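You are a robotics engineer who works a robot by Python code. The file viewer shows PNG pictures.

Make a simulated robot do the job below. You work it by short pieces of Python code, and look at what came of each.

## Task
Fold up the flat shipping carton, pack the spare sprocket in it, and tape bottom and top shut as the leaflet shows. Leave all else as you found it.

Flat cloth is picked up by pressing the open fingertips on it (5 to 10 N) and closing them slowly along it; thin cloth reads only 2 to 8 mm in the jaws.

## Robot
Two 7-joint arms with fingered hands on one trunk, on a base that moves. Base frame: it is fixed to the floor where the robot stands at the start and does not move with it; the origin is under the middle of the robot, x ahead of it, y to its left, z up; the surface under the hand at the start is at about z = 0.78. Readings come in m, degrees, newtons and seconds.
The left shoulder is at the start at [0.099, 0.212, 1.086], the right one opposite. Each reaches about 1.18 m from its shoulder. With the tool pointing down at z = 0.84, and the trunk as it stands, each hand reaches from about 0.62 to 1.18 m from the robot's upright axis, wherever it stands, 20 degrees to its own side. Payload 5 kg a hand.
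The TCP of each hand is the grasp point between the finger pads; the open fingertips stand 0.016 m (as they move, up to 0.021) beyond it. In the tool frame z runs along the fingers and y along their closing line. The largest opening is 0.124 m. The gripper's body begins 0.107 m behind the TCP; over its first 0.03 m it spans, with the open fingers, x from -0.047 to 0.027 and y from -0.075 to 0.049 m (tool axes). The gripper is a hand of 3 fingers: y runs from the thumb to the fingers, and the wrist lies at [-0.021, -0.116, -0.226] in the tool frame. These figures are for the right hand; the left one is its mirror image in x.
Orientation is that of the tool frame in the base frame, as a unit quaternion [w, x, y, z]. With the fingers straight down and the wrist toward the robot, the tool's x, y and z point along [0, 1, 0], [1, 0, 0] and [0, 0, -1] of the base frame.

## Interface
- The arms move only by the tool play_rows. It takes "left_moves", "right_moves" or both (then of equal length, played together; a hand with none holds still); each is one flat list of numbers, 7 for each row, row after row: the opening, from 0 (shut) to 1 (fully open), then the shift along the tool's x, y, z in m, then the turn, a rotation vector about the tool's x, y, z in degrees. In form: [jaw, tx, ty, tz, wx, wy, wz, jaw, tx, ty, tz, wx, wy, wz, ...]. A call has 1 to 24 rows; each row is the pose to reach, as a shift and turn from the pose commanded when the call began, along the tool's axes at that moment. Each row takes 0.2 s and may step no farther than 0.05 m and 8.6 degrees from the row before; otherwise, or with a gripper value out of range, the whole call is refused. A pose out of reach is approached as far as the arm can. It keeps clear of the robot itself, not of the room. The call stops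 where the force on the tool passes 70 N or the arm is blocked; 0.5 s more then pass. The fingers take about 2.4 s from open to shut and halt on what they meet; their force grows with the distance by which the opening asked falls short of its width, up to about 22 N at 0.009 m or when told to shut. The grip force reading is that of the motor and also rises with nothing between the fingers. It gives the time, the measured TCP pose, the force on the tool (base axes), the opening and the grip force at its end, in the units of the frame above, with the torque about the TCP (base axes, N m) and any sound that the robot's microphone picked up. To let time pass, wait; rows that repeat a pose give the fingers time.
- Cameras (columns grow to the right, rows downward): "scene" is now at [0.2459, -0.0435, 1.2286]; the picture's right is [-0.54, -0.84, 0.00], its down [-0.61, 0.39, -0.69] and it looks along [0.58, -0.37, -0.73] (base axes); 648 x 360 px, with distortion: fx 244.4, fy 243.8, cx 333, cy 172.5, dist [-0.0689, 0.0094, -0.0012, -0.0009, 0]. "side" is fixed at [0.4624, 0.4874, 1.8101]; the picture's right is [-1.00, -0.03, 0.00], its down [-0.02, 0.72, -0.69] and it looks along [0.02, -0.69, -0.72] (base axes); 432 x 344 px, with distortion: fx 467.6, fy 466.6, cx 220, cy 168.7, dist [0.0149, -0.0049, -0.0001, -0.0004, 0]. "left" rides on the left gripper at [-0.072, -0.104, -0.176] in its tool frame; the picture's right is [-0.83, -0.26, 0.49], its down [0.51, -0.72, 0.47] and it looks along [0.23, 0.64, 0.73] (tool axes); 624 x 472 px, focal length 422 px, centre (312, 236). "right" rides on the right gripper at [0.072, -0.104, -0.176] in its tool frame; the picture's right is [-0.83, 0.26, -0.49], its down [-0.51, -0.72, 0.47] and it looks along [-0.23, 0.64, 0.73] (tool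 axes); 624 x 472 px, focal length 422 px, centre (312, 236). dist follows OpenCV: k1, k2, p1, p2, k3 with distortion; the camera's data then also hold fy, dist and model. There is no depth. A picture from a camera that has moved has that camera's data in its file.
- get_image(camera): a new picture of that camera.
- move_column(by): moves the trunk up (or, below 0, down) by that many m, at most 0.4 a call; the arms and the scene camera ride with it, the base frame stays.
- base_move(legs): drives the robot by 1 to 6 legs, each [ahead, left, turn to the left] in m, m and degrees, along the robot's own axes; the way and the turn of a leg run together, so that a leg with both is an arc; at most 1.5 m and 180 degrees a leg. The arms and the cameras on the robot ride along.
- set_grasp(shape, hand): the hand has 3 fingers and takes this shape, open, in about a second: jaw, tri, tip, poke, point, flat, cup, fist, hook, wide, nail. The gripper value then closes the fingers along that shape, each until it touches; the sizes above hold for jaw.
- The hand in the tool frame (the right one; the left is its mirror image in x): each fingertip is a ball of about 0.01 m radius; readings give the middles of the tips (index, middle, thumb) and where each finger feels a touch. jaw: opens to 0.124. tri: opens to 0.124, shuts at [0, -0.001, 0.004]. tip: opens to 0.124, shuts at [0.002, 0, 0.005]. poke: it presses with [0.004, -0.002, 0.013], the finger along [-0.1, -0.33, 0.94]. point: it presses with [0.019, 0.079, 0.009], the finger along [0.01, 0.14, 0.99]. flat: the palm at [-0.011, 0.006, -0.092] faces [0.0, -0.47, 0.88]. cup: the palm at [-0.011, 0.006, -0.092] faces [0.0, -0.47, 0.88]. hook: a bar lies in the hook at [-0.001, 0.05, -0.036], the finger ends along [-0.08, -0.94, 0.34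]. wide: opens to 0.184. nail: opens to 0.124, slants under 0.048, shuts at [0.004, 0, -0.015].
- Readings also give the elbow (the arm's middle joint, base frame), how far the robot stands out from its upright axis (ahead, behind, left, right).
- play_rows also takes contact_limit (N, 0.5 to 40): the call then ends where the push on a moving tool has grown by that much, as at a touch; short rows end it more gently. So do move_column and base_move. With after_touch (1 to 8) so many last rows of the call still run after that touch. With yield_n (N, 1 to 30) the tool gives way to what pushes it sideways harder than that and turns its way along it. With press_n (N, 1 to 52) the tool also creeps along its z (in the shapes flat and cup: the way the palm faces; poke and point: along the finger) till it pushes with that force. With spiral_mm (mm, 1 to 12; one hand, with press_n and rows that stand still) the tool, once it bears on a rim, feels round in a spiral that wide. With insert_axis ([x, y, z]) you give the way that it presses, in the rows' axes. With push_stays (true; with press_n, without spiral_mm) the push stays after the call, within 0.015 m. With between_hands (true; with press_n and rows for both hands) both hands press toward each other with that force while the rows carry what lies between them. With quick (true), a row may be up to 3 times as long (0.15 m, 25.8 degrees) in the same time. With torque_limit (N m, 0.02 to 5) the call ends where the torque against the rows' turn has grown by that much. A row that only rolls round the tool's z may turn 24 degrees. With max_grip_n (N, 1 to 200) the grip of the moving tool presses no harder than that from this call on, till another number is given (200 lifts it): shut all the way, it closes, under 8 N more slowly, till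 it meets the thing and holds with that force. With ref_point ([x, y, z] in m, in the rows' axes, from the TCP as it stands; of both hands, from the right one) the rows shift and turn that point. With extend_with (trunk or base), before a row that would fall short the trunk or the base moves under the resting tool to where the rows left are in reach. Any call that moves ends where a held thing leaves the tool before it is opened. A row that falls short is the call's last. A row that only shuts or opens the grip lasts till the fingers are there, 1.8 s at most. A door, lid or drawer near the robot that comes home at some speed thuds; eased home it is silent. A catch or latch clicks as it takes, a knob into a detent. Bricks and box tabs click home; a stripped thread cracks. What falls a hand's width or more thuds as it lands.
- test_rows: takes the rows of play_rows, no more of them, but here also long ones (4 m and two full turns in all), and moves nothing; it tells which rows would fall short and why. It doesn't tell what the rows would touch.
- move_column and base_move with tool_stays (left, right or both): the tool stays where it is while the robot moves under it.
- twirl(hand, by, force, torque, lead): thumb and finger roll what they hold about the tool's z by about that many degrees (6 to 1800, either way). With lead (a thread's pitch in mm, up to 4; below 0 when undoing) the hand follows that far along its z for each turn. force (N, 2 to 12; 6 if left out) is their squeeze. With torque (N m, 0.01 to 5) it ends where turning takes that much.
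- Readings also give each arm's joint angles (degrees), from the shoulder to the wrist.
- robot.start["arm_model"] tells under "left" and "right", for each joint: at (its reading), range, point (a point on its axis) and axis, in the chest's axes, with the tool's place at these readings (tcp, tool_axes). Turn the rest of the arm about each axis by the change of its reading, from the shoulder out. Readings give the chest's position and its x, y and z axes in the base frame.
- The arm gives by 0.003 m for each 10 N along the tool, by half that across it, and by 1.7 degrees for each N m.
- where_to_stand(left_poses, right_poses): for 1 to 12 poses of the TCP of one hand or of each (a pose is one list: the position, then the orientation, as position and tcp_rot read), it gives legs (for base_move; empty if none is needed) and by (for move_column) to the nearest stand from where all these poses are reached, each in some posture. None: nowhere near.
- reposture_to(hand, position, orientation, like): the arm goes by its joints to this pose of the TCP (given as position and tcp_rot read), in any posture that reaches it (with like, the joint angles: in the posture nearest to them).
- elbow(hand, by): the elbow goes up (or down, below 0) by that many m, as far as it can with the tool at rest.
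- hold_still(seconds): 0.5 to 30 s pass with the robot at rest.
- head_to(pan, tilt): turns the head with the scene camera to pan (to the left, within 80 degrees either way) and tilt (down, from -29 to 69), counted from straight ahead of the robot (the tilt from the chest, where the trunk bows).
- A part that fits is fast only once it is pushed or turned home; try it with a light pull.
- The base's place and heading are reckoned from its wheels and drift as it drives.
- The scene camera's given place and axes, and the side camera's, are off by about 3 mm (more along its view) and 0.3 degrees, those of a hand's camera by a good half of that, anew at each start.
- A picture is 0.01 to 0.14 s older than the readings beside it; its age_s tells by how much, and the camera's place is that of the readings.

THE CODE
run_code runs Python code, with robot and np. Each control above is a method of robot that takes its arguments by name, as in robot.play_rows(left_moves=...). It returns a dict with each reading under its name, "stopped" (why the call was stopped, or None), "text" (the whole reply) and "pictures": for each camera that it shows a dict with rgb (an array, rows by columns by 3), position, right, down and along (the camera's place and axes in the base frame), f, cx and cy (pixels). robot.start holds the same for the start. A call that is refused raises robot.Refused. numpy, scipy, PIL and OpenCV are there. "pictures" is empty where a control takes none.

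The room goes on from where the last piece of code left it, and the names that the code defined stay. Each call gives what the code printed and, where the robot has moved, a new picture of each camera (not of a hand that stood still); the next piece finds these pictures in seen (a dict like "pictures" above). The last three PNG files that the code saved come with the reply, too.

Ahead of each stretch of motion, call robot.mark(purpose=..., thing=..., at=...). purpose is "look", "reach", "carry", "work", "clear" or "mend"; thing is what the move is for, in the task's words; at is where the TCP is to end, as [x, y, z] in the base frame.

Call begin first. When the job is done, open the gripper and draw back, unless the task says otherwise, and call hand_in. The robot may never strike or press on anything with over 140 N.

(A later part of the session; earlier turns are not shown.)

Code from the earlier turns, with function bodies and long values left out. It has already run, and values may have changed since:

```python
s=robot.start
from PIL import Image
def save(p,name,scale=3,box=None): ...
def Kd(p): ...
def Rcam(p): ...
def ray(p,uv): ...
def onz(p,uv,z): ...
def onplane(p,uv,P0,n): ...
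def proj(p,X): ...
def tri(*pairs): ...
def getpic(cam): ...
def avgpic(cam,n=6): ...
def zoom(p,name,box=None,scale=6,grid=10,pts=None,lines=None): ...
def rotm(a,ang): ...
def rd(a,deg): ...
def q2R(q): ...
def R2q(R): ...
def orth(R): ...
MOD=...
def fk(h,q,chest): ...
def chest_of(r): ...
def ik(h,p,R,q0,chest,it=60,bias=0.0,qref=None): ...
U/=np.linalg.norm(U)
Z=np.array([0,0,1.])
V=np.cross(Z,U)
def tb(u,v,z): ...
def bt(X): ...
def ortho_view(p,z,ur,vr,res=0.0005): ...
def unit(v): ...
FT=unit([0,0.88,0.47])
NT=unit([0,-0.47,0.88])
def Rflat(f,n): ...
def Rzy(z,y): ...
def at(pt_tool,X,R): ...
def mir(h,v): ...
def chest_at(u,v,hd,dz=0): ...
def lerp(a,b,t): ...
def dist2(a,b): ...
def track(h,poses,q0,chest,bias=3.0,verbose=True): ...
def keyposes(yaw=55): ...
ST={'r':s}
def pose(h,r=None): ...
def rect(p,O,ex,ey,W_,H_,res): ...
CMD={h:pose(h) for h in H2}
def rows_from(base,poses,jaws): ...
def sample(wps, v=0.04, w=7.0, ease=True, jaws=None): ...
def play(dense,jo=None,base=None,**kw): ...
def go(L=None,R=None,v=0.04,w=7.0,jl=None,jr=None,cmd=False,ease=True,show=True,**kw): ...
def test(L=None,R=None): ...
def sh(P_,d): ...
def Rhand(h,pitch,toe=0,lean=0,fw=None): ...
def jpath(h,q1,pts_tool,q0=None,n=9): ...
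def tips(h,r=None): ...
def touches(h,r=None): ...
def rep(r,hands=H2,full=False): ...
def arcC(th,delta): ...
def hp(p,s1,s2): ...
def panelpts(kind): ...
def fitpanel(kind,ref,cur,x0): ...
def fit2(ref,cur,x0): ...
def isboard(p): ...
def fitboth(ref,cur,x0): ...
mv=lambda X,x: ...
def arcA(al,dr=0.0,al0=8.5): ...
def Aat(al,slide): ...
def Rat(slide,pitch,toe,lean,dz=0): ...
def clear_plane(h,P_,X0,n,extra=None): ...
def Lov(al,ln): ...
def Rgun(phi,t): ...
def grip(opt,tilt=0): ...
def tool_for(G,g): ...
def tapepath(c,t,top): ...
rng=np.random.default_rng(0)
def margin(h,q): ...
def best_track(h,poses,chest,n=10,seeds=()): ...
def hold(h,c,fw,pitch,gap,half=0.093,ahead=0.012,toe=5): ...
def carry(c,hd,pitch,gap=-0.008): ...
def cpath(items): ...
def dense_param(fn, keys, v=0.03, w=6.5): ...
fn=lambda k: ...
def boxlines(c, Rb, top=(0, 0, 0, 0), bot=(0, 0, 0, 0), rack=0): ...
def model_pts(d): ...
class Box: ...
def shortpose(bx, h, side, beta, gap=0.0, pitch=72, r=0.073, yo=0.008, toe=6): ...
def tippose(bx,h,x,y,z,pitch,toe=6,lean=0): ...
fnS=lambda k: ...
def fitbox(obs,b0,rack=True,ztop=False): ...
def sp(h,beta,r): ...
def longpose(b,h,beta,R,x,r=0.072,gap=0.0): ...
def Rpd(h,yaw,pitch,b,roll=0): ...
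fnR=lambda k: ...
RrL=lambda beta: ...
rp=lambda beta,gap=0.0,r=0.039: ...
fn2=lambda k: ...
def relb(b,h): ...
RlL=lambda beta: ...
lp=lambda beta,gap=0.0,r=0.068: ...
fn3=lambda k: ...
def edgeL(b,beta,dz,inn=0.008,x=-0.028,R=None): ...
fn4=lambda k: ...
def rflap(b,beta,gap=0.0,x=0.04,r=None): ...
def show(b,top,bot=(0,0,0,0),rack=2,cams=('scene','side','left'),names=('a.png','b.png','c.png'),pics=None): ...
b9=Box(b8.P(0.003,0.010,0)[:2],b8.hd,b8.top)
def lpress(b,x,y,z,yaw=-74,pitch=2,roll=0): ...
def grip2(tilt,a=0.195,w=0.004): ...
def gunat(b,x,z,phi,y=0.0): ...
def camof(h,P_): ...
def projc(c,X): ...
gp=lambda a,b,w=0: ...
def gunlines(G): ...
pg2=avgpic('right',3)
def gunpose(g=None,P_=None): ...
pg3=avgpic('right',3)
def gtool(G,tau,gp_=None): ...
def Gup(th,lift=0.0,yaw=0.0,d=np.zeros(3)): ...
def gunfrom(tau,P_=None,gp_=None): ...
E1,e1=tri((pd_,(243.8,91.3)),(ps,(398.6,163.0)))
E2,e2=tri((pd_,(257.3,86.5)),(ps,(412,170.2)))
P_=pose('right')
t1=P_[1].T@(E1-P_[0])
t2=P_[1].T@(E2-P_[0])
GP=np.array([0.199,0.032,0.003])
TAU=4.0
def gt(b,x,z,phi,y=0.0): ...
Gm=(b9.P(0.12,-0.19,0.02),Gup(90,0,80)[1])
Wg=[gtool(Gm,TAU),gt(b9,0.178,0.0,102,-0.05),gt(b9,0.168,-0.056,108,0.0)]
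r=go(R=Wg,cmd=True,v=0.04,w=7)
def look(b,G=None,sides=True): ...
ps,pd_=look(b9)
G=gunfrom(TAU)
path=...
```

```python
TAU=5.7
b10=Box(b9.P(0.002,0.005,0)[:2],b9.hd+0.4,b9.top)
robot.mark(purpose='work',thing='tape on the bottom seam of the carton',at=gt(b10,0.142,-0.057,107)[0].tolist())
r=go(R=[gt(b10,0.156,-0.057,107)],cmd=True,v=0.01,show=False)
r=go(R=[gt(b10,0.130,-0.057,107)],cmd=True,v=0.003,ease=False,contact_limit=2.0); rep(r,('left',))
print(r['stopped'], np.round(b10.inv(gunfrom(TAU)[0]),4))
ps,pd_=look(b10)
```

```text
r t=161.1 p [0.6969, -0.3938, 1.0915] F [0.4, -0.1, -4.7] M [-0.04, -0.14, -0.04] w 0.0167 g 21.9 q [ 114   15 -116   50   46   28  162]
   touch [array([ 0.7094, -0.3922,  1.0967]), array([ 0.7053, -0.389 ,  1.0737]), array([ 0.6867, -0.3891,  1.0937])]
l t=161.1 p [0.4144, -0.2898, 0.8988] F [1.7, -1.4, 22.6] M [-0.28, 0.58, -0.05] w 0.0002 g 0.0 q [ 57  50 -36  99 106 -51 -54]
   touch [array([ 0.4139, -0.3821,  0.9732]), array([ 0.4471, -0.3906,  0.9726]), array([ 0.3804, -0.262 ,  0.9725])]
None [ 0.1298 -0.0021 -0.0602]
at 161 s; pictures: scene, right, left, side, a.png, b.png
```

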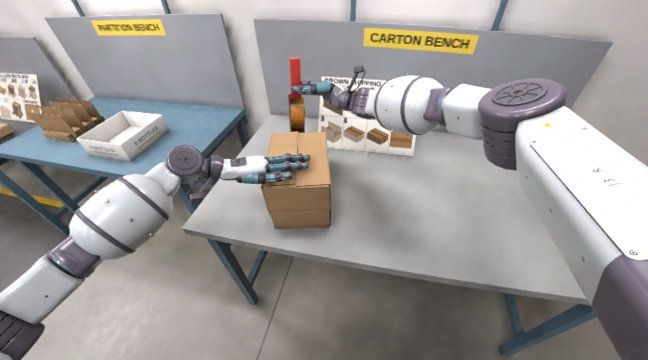

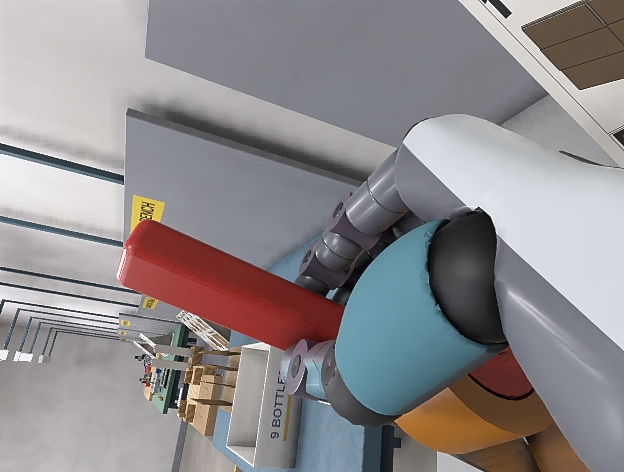

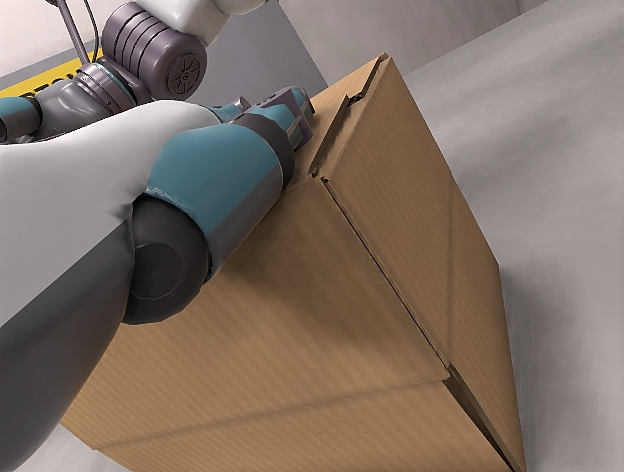

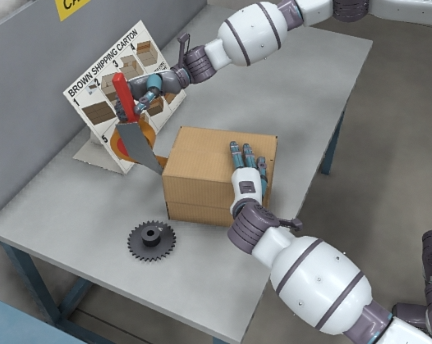

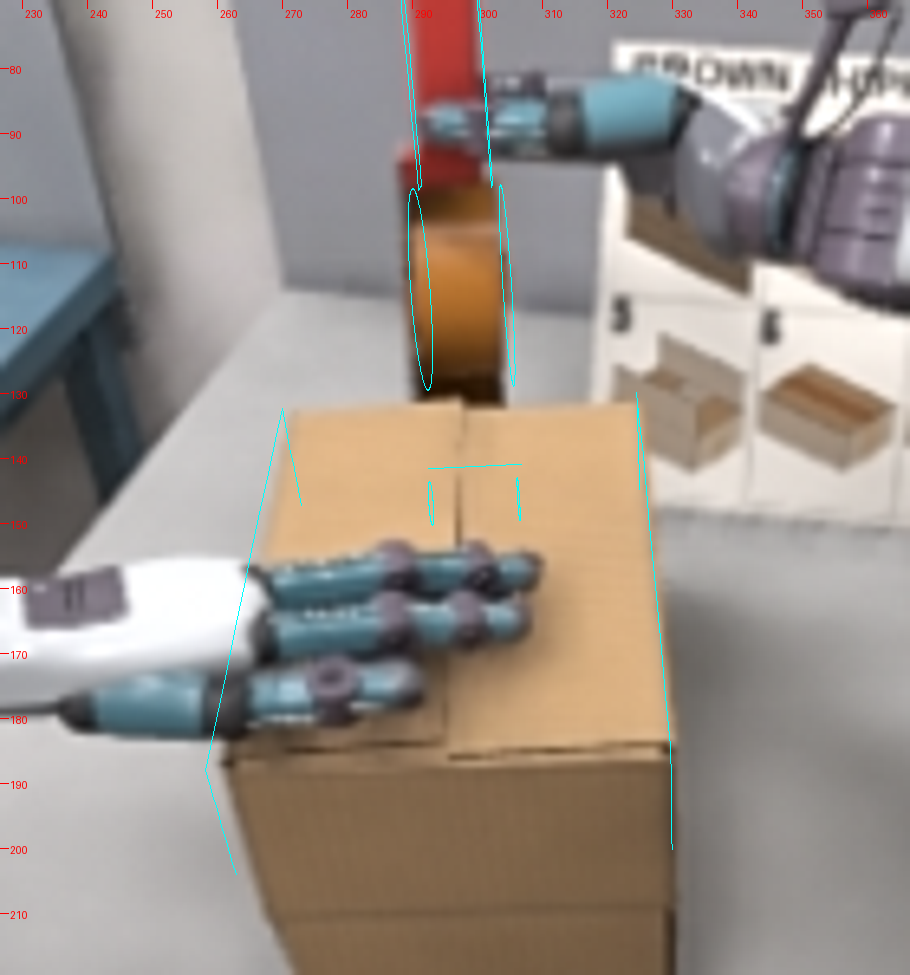

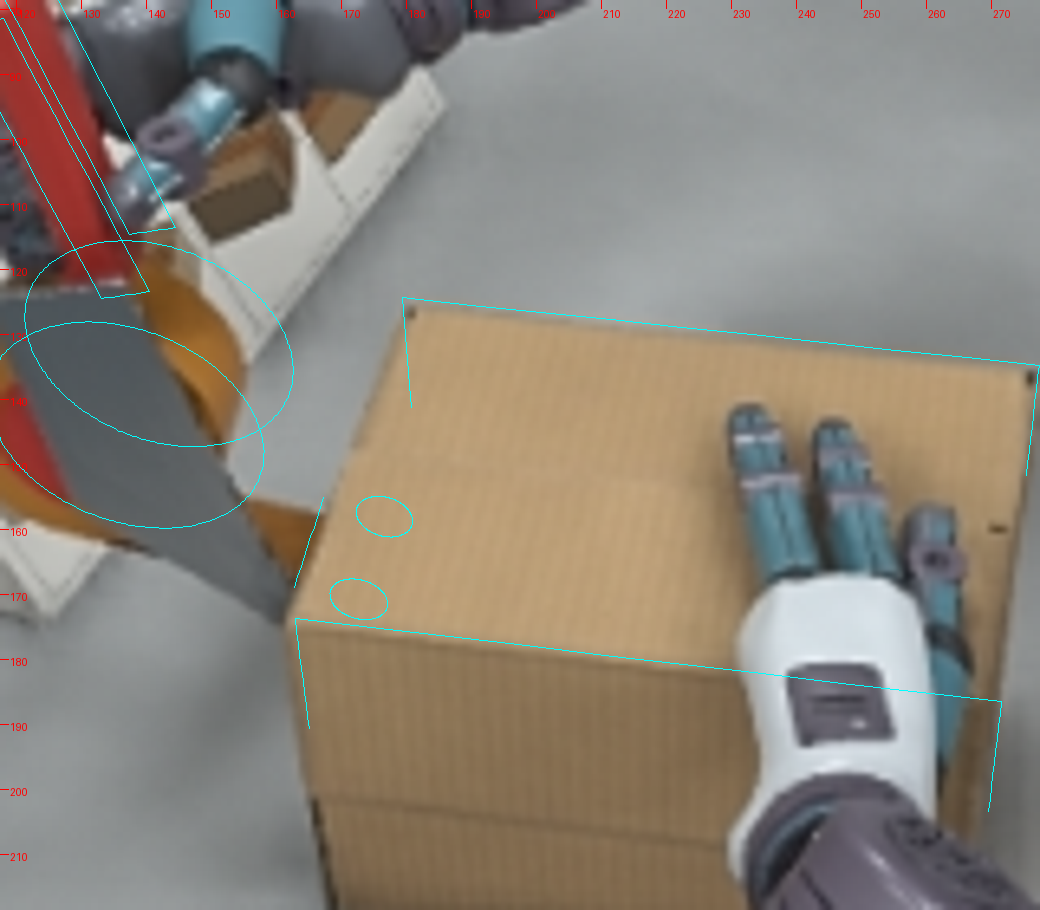

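```python
def fb(r,b,h='right',key='_wrist_force'):
    Rb=np.column_stack([b.x,b.y,Z]); return np.round(Rb.T@np.array(r[h+key]),2),np.round(Rb.T@np.array(r[h+'_moment']),3)
P0=gt(b10,0.128,-0.057,107)
r=play({'right':[P0]*4},base={'right':CMD['right']}); print(fb(r,b10,key='_mean force'),r['right_fingertips'])
for z in (-0.037,-0.017):
    r=go(R=[gt(b10,0.128,z,107)],cmd=True,v=0.006,ease=False,show=False); print(z,fb(r,b10),r['right_fingertips'],[k for k in r if 'sound' in k], r['text'].split('\n')[-1])
ps,pd_=look(b10)
```

```text
(array([ 1.11, -0.19, -4.11]), array([-0.045, -0.197, -0.06 ])) [[0.0079, 0.0176, 0.004], [-0.0158, 0.0185, 0.005], [-0.0021, -0.0188, 0.0028]]
-0.037 (array([ 1.09, -0.66, -4.1 ]), array([ 0.006, -0.201,  0.   ])) [[0.0079, 0.0176, 0.004], [-0.0158, 0.0185, 0.005], [-0.001, -0.0187, 0.0031]] [] head pan, tilt: [0.0, 42.1]
-0.017 (array([ 2.03,  0.67, -3.6 ]), array([-0.091, -0.234, -0.01 ])) [[0.0094, 0.0171, 0.0026], [-0.0158, 0.0185, 0.005], [-0.001, -0.0187, 0.0031]] [] head pan, tilt: [0.0, 42.1]
at 165 s; pictures: scene, right, side, a.png, b.png
```

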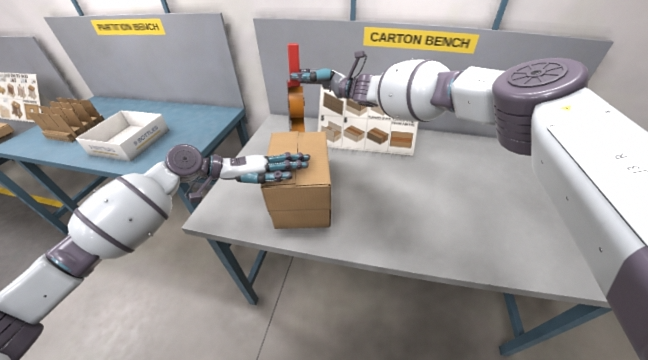

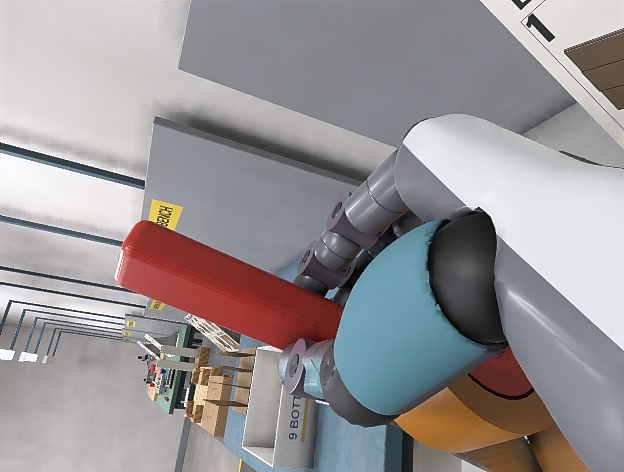

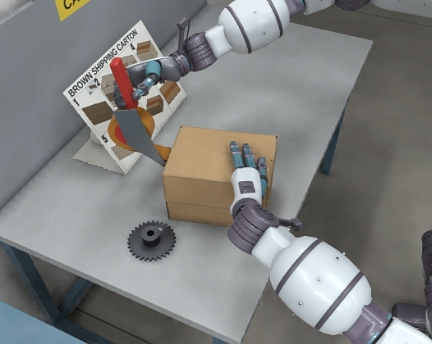

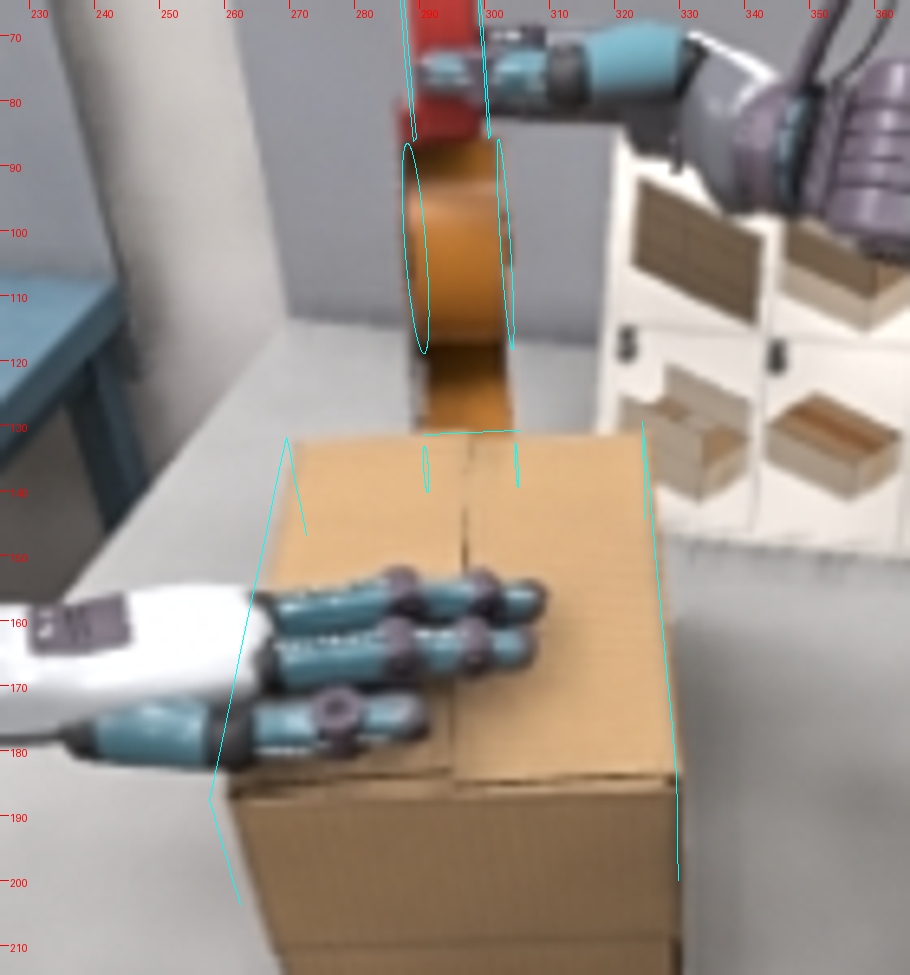

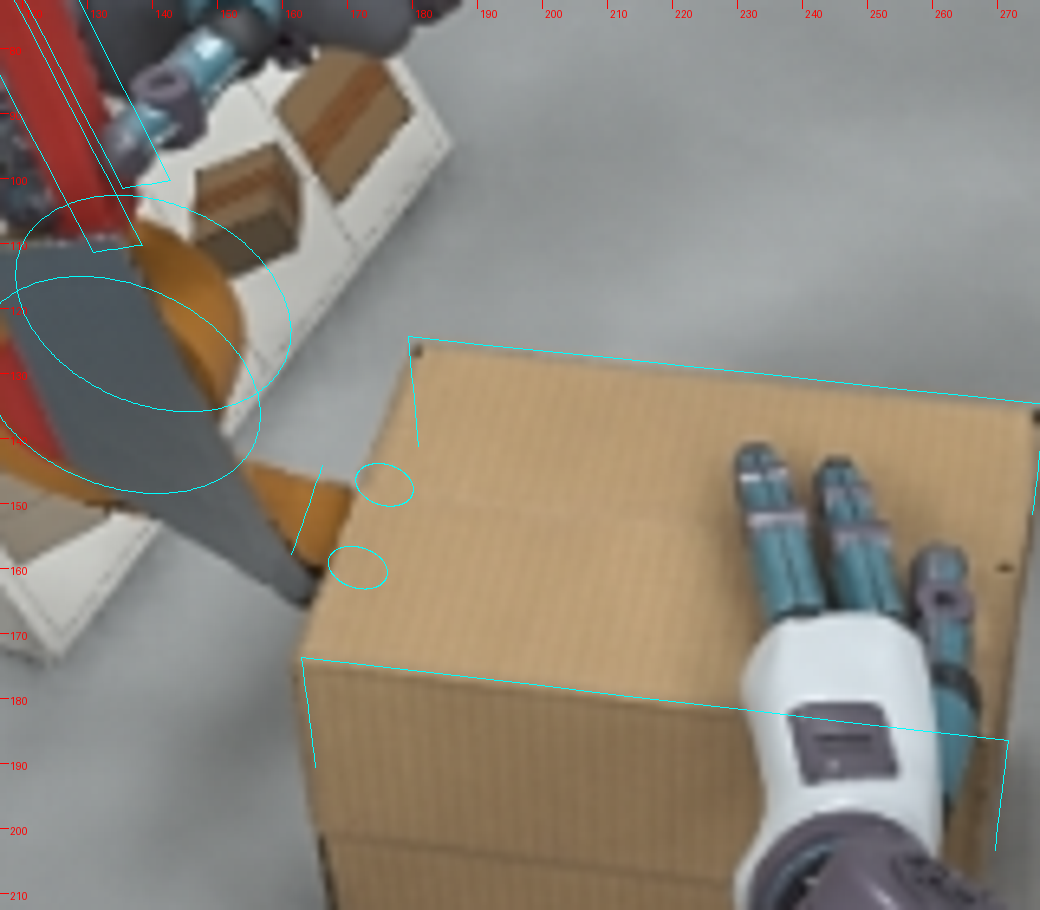

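```python
r=go(R=[gt(b10,0.128,0.0,106),gt(b10,0.126,0.030,103)],cmd=True,v=0.008,ease=False,show=False); print(fb(r,b10),r['right_fingertips'])
print([ (k,v) for k,v in r.items() if k not in s and 'touch' not in k and k!='pictures' and k!='text'])
ps,pd_=look(b10,sides=False)
```

```text
(array([ 0.75, -0.31, -4.5 ]), array([-0.009, -0.011, -0.01 ])) [[0.0076, 0.0163, 0.0039], [-0.0159, 0.0161, 0.0035], [0.0045, -0.0192, 0.0038]]
[("right joints allow a turn about the tool's z of", [10.0, -60.0])]
at 167 s; pictures: scene, right, left, side, a.png, b.png
```

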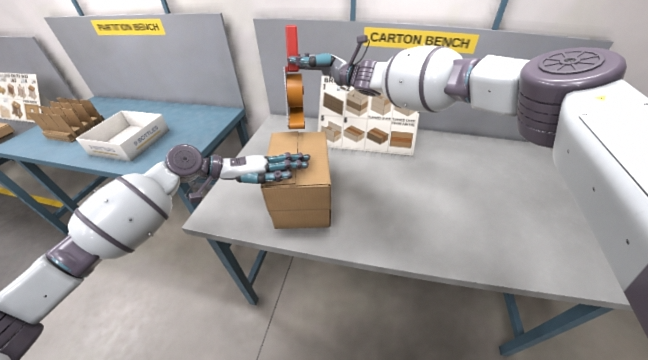

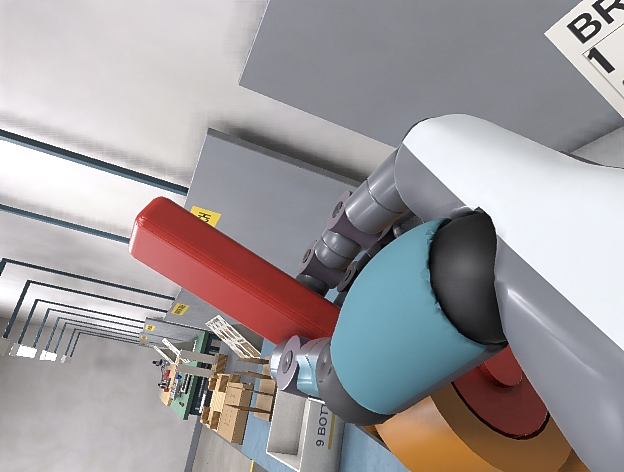

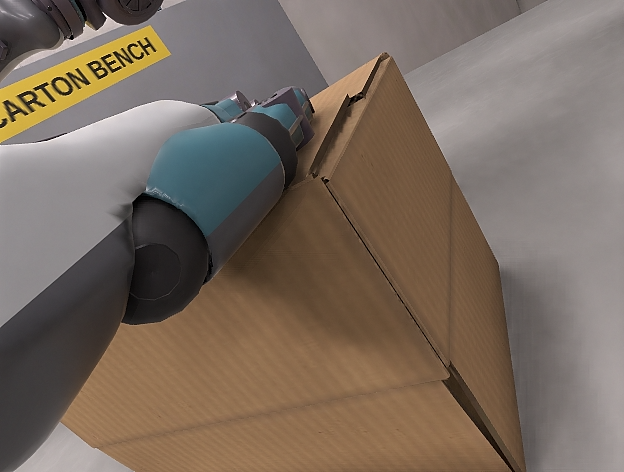

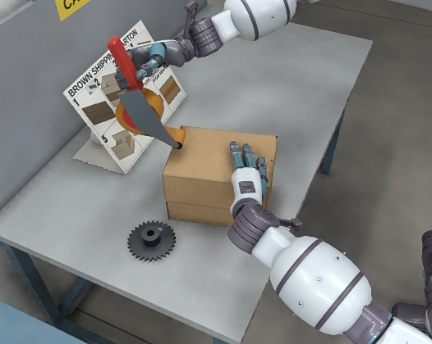

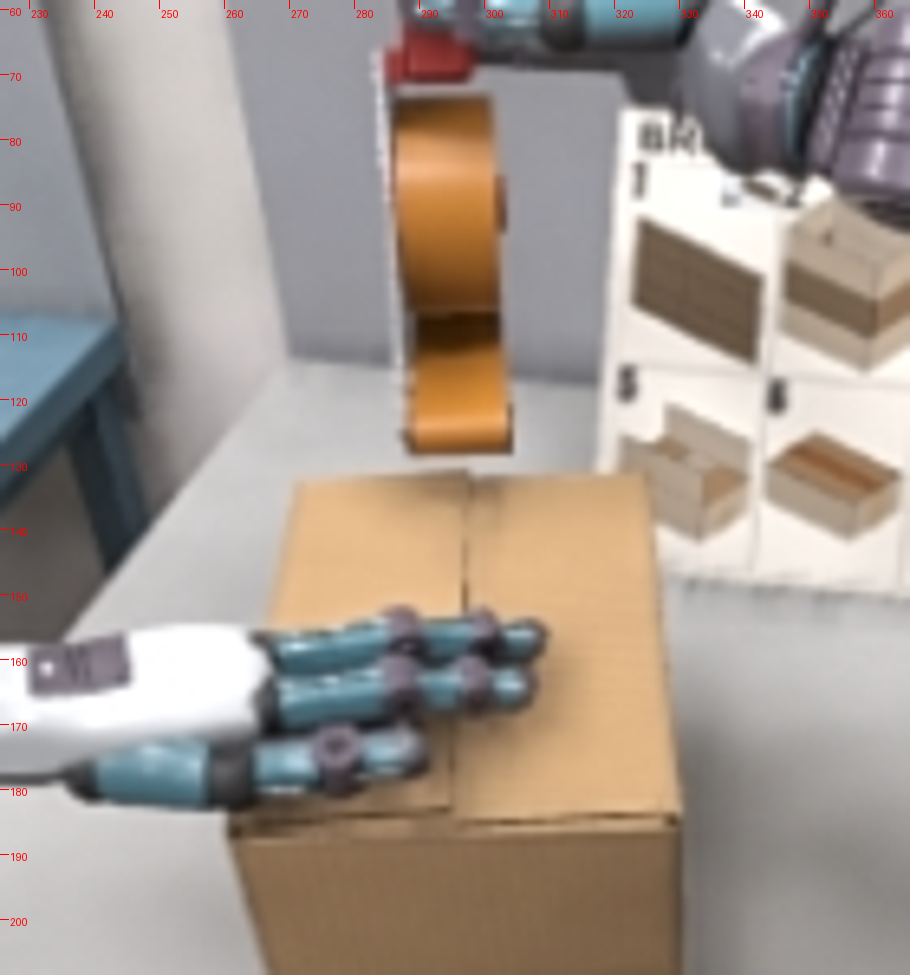

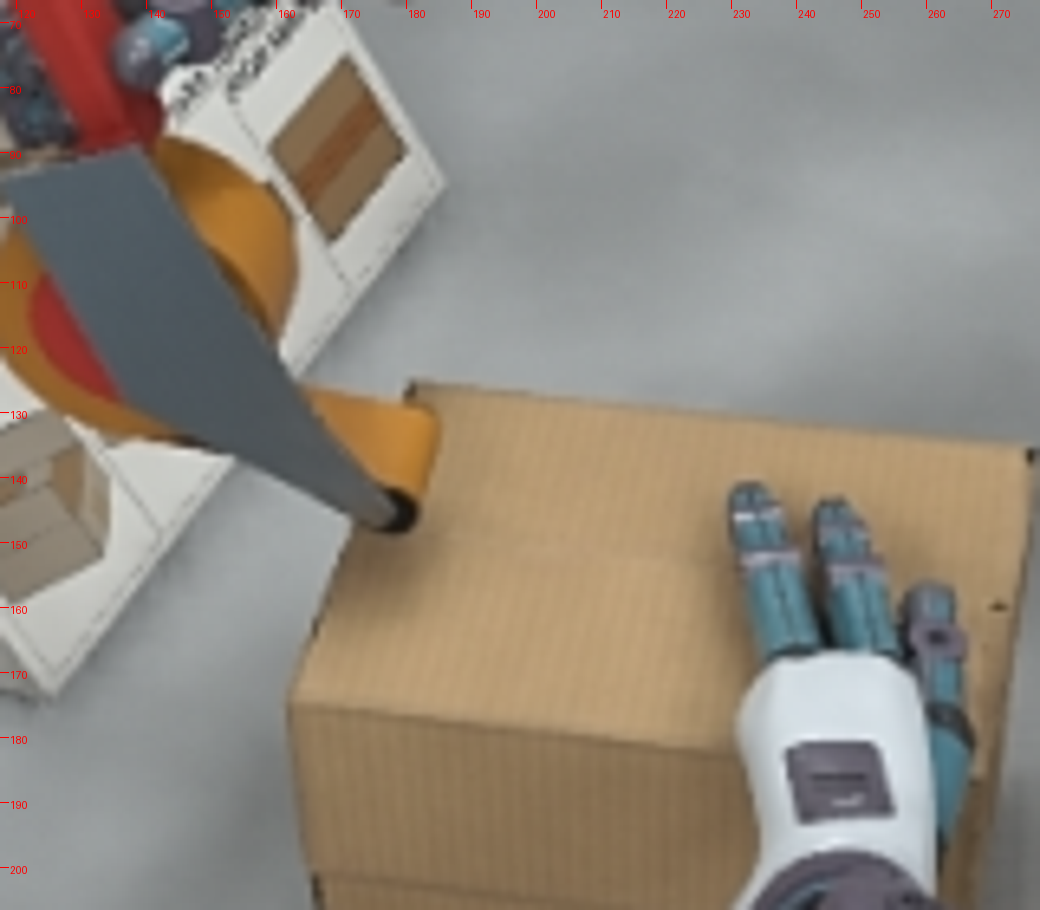

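```python
pr=avgpic('right',3)
E1,e1=tri((pd_,(178.6,145.4)),(ps,(288.0,124.6))); E2,e2=tri((pd_,(181.8,132.3)),(ps,(303.8,124.4)))
P_=pose('right'); t1=P_[1].T@(E1-P_[0]); t2=P_[1].T@(E2-P_[0]); print(t1,t2,e1,e2,(t1+t2)/2,np.linalg.norm(t1-t2), b10.inv((E1+E2)/2))
G=gunfrom(TAU)
u=proj(pd_,G[0]+G[1]@[0.14,0.03,0]); zoom(pd_,'b.png',(u[0]-55,u[1]-65,u[0]+65,u[1]+60),8,10,lines=gunlines(G))
u=proj(ps,G[0]+G[1]@[0.14,0.03,0]); zoom(ps,'a.png',(u[0]-40,u[1]-65,u[0]+90,u[1]+55),8,10,lines=gunlines(G))
zoom(pr,'c.png',(100,150,624,472),2.2,20,lines=gunlines(G))
print(ST['r']['right_touch'])
```

```text
[-0.1921 -0.0525  0.0093] [-0.189  -0.0491 -0.0414] [0.77, 0.59] [0.46, 0.36] [-0.1906 -0.0508 -0.016 ] 0.051000393381912985 [0.1085 0.0001 0.04  ]
[[0.0093, 0.0107, 0.0046], [-0.016, 0.0069, 0.0026], [0.0035, -0.0123, 0.0046]]
at 167 s; pictures: b.png, a.png, c.png
```

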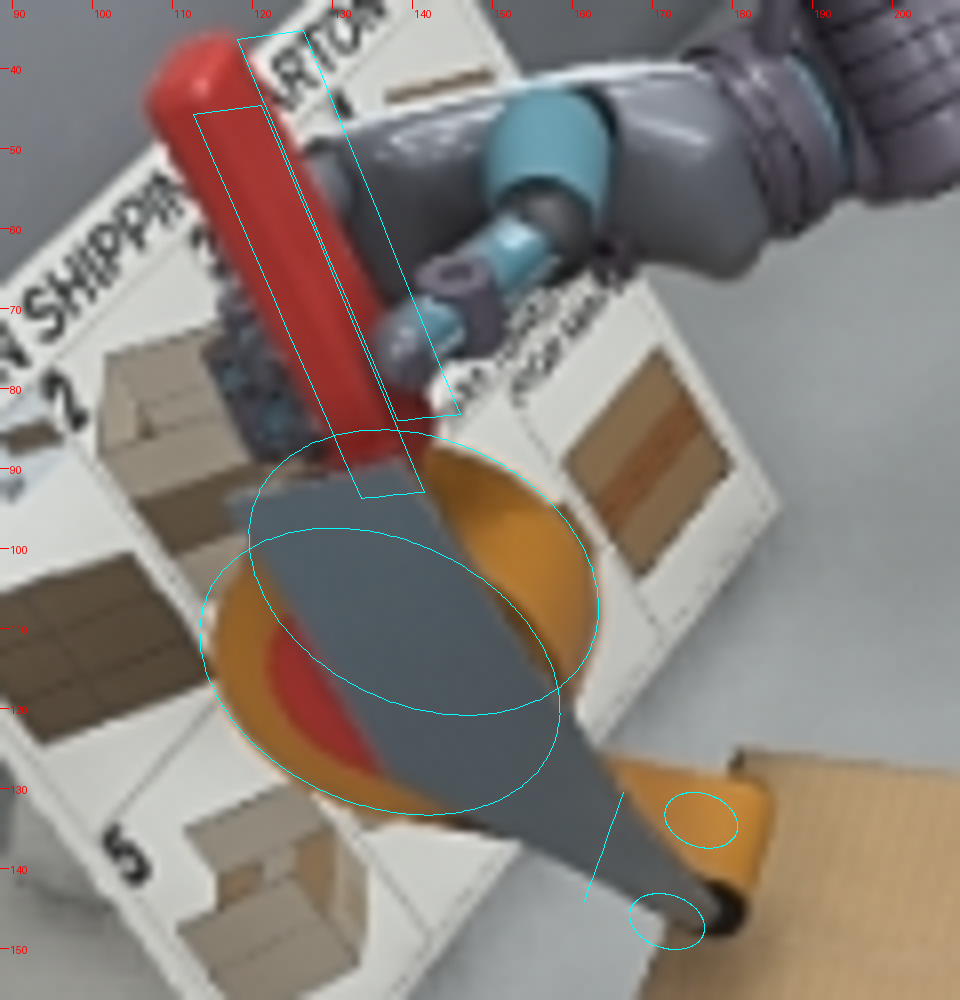

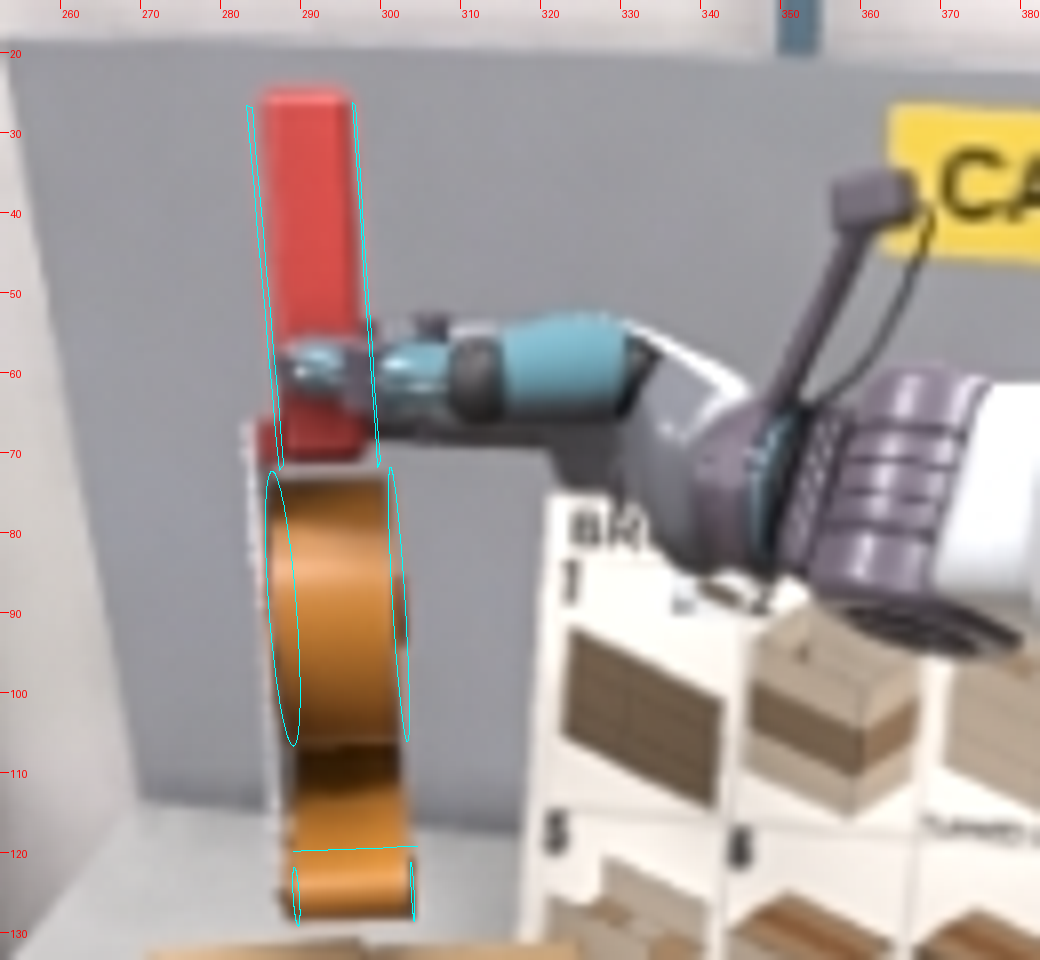

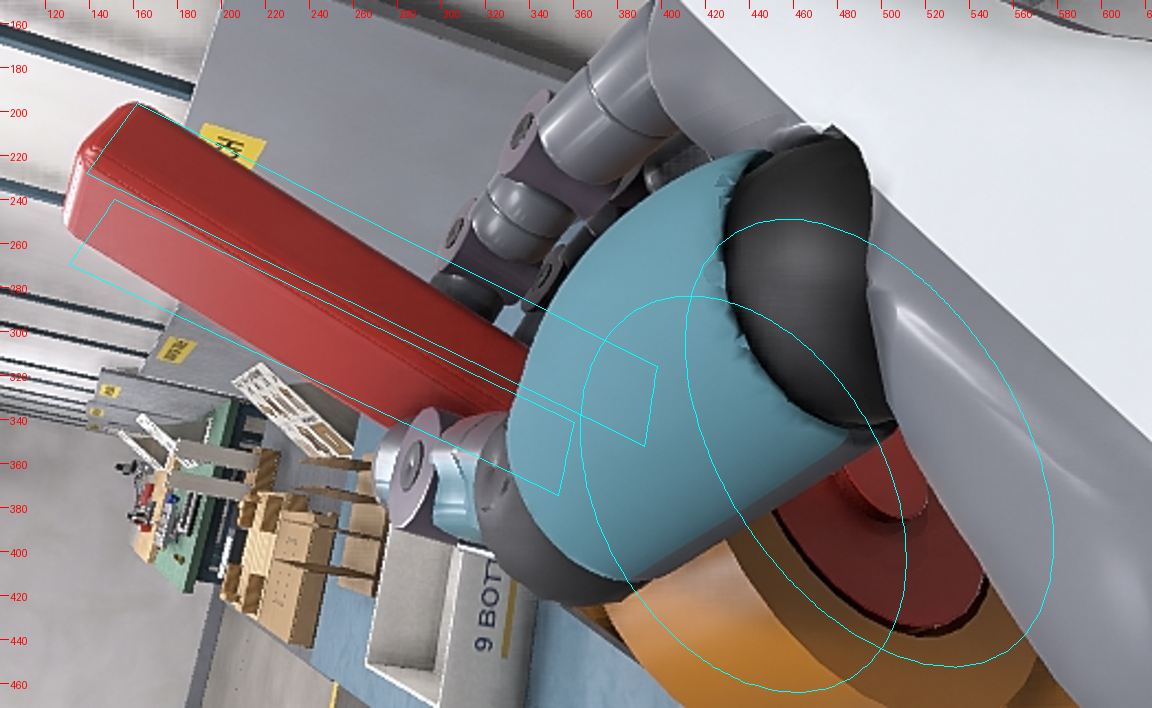

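```python
print(FT,NT)
PALM=np.array([-0.011,0.006,-0.092]); HB=np.array([0.0,PALM[1],PALM[2]])+0.058*FT+0.013*NT
def hookgrip(sx,gam,a=0.228,hb=None):
    g=np.radians(gam); n=np.array([0,-sx*np.sin(g),np.cos(g)]); x=np.array([sx*1.0,0,0]); f=np.cross(n,x)
    R=Rflat(f,n); return (np.array([a,0.034,0.0])-R@(HB if hb is None else hb),R)
print(np.round(hookgrip(1,28)[1],2))
def Gedge(alpha,v,ue=0.0,ae=0.18):
    al=np.radians(alpha); a=-np.cos(al)*V-np.sin(al)*U; w=-Z; b=np.cross(w,a); Rg=np.column_stack([a,b,w])
    return (tb(ue,v,0.807)-Rg@np.array([ae,0.034,0]),Rg)
ch=chest_of(ST['r']); print(bt(ch[0]))
stroke=[gunat(b10,0.16,0.04,105),gunat(b10,0.145,-0.058,112),gunat(b10,0.145,0.012,105),gunat(b10,0,0.014,85),gunat(b10,-0.145,0.012,55),gunat(b10,-0.145,-0.065,25),gunat(b10,-0.145,-0.06,65)]
import time; t0=time.time()
for sx,gam in ((1,0),(1,45),(1,90),(-1,0),(-1,45),(-1,90)):
    g=hookgrip(sx,gam)
    res=best_track('right',[tool_for(G,g) for G in stroke],ch,n=8)
    print(sx,gam,[(x[0],x[1]) for x in res],round(time.time()-t0))
    if res:
        for q in res[0][2][1::2]+[res[0][2][-1]]: print('      ',q)
```

```text
[0.     0.8821 0.4711] [ 0.     -0.4711  0.8821]
[[ 1.  0.  0.]
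 [ 0.  1.  0.]
 [ 0. -0.  1.]]
[-0.5211 -0.5874  1.2702]
1 0 [(np.float64(0.0), -11), (np.float64(0.049), -2), (np.float64(0.049), -2)] 1
       [ 83  -1 -36  64  26 -43 106]
       [ 60   5 -35 112  -1 -45 111]
       [ 13   1 -29 110 -22  50  79]
       [ 23   2 -34 129 -12 -14  90]
1 45 [(np.float64(0.0), -13), (np.float64(0.0), -13), (np.float64(0.0), -13), (np.float64(0.092), -13)] 1
       [ 115    3 -128   28 -143  -55    5]
       [ 122   35 -109   98 -125  -22  -57]
       [  77   48  -94  122 -141  -32 -142]
       [  87   48  -86  125 -112  -11 -116]
1 90 [] 2
-1 0 [] 2
-1 45 [] 2
-1 90 [] 2
at 167 s; pictures: none, as the robot has not moved
```

```python
def best_track2(h,poses,chest,n=14,anchor=None):
    m=MOD[h]['rng']; res=[]; starts=[]; k=len(poses)//2 if anchor is None else anchor
    for i in range(n):
        q0=np.array([rng.uniform(10,110),rng.uniform(0,70),rng.uniform(-110,20),rng.uniform(40,130),rng.uniform(-160,160),rng.uniform(-100,100),rng.uniform(-170,170)])
        q,ep,er,pts=ik(h,*poses[k],q0,chest,it=50,bias=3)
        if ep>0.002 or er>1 or any(np.abs(q-x).max()<15 for x in starts): continue
        starts.append(q); o=track(h,poses[:k][::-1],q,chest,verbose=False)[::-1]+track(h,poses[k:],q,chest,verbose=False)
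        res.append((round(float(max(x[1] for x in o)),3),-round(min(margin(h,x[0]) for x in o)),[np.round(x[0]).astype(int) for x in o],o))
    res.sort(key=lambda x:x[:2]); return res
fwd=rd(Z,-11.8)@np.array([1.,0,0]); lft=np.cross(Z,fwd)
for df in (0,0.12):
  for sx,gam in ((1,60),(1,90),(-1,0),(-1,45),(-1,90)):
    g=hookgrip(sx,gam); c2=(ch[0]+fwd*df,ch[1])
    res=best_track2('right',[tool_for(G,g) for G in stroke],c2)
    print(df,sx,gam,[(x[0],x[1]) for x in res])
    if res and res[0][0]<0.03:
        for q in res[0][2][1::2]+[res[0][2][-1]]: print('      ',q)
```

```text
0 1 60 [(0.048, -17), (0.048, -17), (0.048, -16), (0.048, -16), (0.048, -8), (0.064, -10), (0.081, -9), (0.085, -2), (0.085, -2)]
0 1 90 [(0.173, -5), (0.174, -5), (0.182, -4), (0.182, -2), (0.215, -2), (0.215, -2)]
0 -1 0 []
0 -1 45 [(0.219, -14), (0.219, -14), (0.22, -14), (0.222, -14), (0.223, -2), (0.246, -2)]
0 -1 90 [(0.037, -12), (0.037, -12), (0.038, -12), (0.039, -12), (0.041, -12), (0.041, -12), (0.041, -12)]
0.12 1 60 [(0.0, -2), (0.0, -2), (0.0, -2), (0.0, -2), (0.0, -2), (0.0, -2), (0.033, -2)]
       [ 84   9 -37  55 119 -67  37]
       [ 79  35 -52 108 124 -37  33]
       [ 27  41 -41 137 107 -35 -43]
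       [ 49  40 -42 135 101 -33  22]
0.12 1 90 [(0.053, -4), (0.054, -4), (0.054, -4), (0.054, -4), (0.059, -3), (0.063, -4), (0.09, -2), (0.09, -2)]
0.12 -1 0 []
0.12 -1 45 [(0.095, -2), (0.096, -2), (0.098, -2), (0.104, -2), (0.126, -2)]
0.12 -1 90 [(0.048, -2), (0.048, -2), (0.048, -2), (0.048, -2), (0.048, -2), (0.048, -2), (0.048, -2), (0.05, -2)]
at 167 s; pictures: none, as the robot has not moved
```

```python
def gtr(b,x,z,phi,rho=0.0,y=0.0,tau=None):
    G=gunat(b,x,z,phi,y); pin=G[0]+G[1]@GP; Rv=Rgun(phi+rho,-b.x)
    return gtool((pin-Rv@GP,Rv),TAU if tau is None else tau)
TAU=5.0
Wg=[gtr(b10,0.160,0.025,100,-5),gtr(b10,0.165,-0.02,95,-5),gtr(b10,0.156,-0.058,90,-5),gtr(b10,0.146,-0.058,90,0)]
o=track('right',Wg+[gtr(b10,0.146,-0.058,90,20)],np.array(ST['r']['right_joint angles']),chest_of(ST['r']))
robot.mark(purpose='mend',thing='tape end on the far end wall of the carton',at=Wg[-1][0].tolist())
r=go(R=Wg,cmd=True,v=0.025,w=4,show=False); print(fb(r,b10),r['right_fingertips'])
for rho in (5,9,13):
    P0=gtr(b10,0.146,-0.058,90,rho)
    r=play({'right':[lerp(CMD['right'],P0,0.5),P0]},base={'right':CMD['right']})
    print(rho,fb(r,b10),r['right_fingertips'],r['right_touch'],r['right_gripper_force'],[ (k,v) for k,v in r.items() if k not in s and 'touch' not in k and 'allow' not in k and k not in('pictures','text')])
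    if fb(r,b10)[1][1]<-0.9: break
ps,pd_=look(b10,G=gunat(b10,0.146,-0.058,90))
```

```text
r [ 117.   16. -111.   51.   47.   29.  152.] err 0.000 elbow [ 0.01 -0.81  1.26] wrist [ 0.35 -0.54  1.16]
r [ 111.   16. -106.   51.   47.   30.  142.] err 0.000 elbow [ 0.01 -0.82  1.22] wrist [ 0.34 -0.55  1.11]
r [ 106.   19. -101.   55.   47.   31.  130.] err 0.000 elbow [ 0.   -0.84  1.18] wrist [ 0.32 -0.55  1.06]
r [ 108.   21. -102.   60.   49.   27.  133.] err 0.000 elbow [ 0.   -0.85  1.19] wrist [ 0.31 -0.56  1.07]
r [ 119.   20. -119.   64.   55.   23.  156.] err 0.000 elbow [ 0.01 -0.85  1.28] wrist [ 0.3  -0.56  1.11]
(array([ 0.44,  1.27, -3.8 ]), array([-0.009, -0.011, -0.01 ])) [[0.0093, 0.0174, 0.0044], [-0.0155, 0.0179, 0.0035], [0.0009, -0.0187, 0.0033]]
5 (array([ 0.18, -0.58, -4.3 ]), array([-0.041, -0.076,  0.03 ])) [[0.0093, 0.0174, 0.0044], [-0.016, 0.0198, 0.005], [-0.001, -0.0187, 0.0027]] [[0.0084, 0.0091, 0.0033], [-0.0157, 0.0119, 0.0042], [0.0, -0.0108, 0.004]] 22.5 []
9 (array([ 2.  ,  0.16, -4.  ]), array([-0.045, -0.117, -0.05 ])) [[0.0094, 0.016, 0.0038], [-0.015, 0.0207, 0.0059], [-0.0023, -0.0192, 0.0033]] [[0.0076, 0.0096, 0.0028], [-0.0154, 0.0125, 0.0038], [-0.0012, -0.0107, 0.0037]] 21.9 []
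13 (array([ 1.38, -0.53, -4.2 ]), array([-0.048, -0.329,  0.   ])) [[0.0094, 0.016, 0.0038], [-0.0152, 0.0211, 0.005], [-0.0028, -0.0194, 0.0028]] [[0.0077, 0.0091, 0.0042], [-0.0162, 0.0141, 0.0033], [-0.0011, -0.013, 0.0038]] 22.4 []
at 172 s; pictures: scene, right, side, a.png, b.png
```

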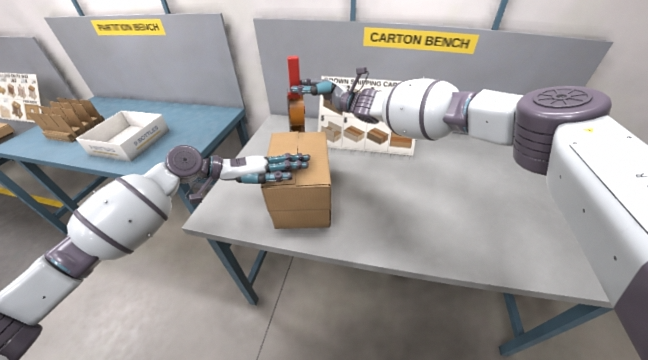

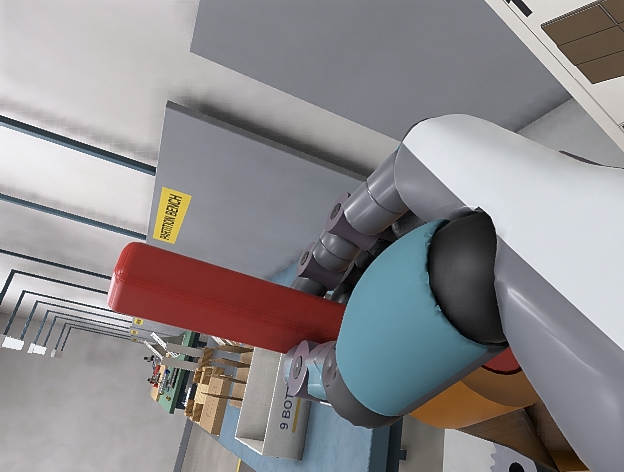

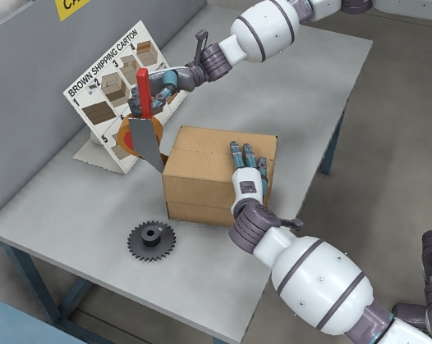

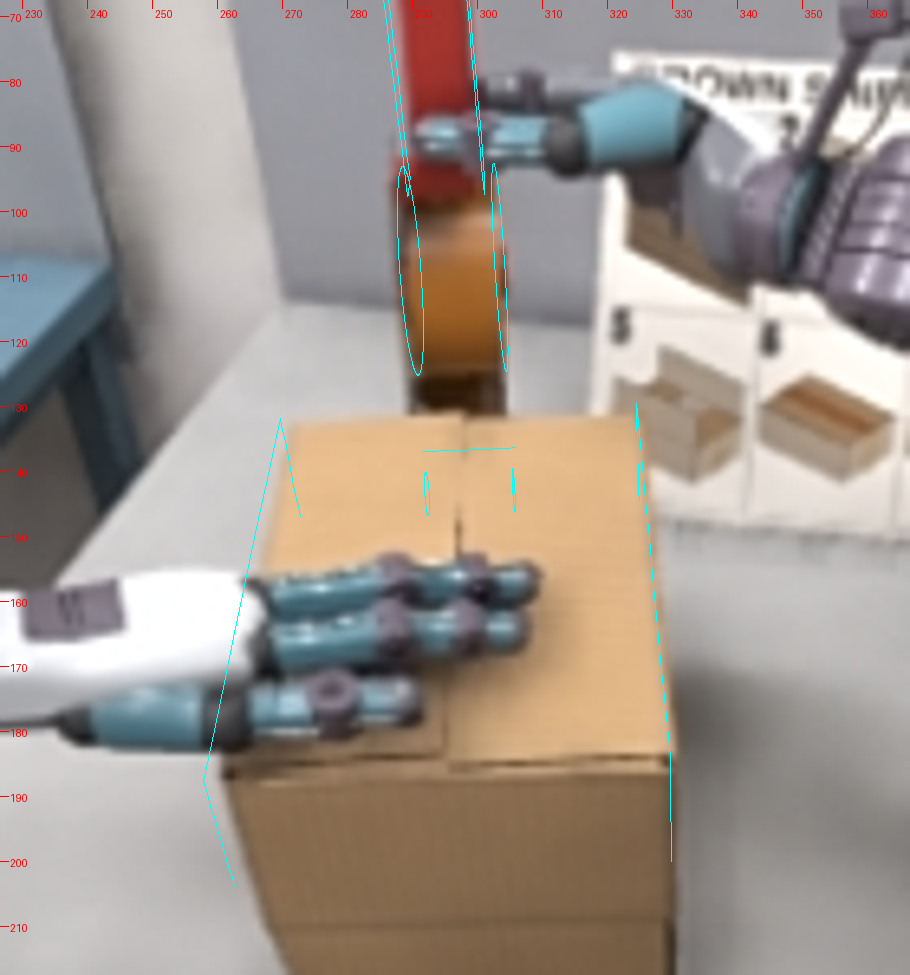

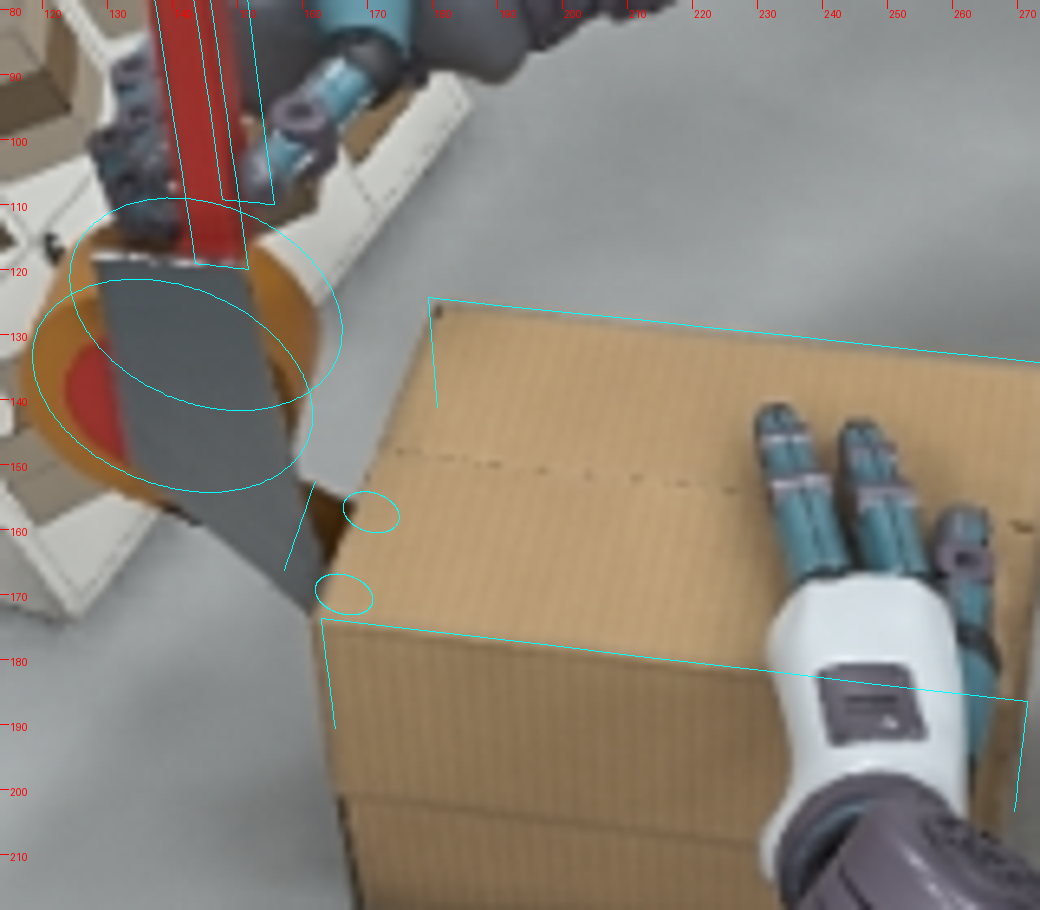

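```python
pr=avgpic('right',4); G=gunat(b10,0.146,-0.058,90)
im=pr['rgb'].astype(float)/255; pr2=dict(pr); pr2['rgb']=(255*im**0.6).astype(np.uint8)
zoom(pr2,'c.png',(380,330,624,472),4.5,20)
zoom(pr2,'d.png',(380,330,624,472),4.5,20,lines=gunlines(G))
print(proj(pr,G[0]),proj(pr,G[0]+G[1]@[0.0125,0.0233,0]))
```

```text
[604.4361 449.4437] [577.505  405.5241]
at 172 s; pictures: c.png, d.png
```

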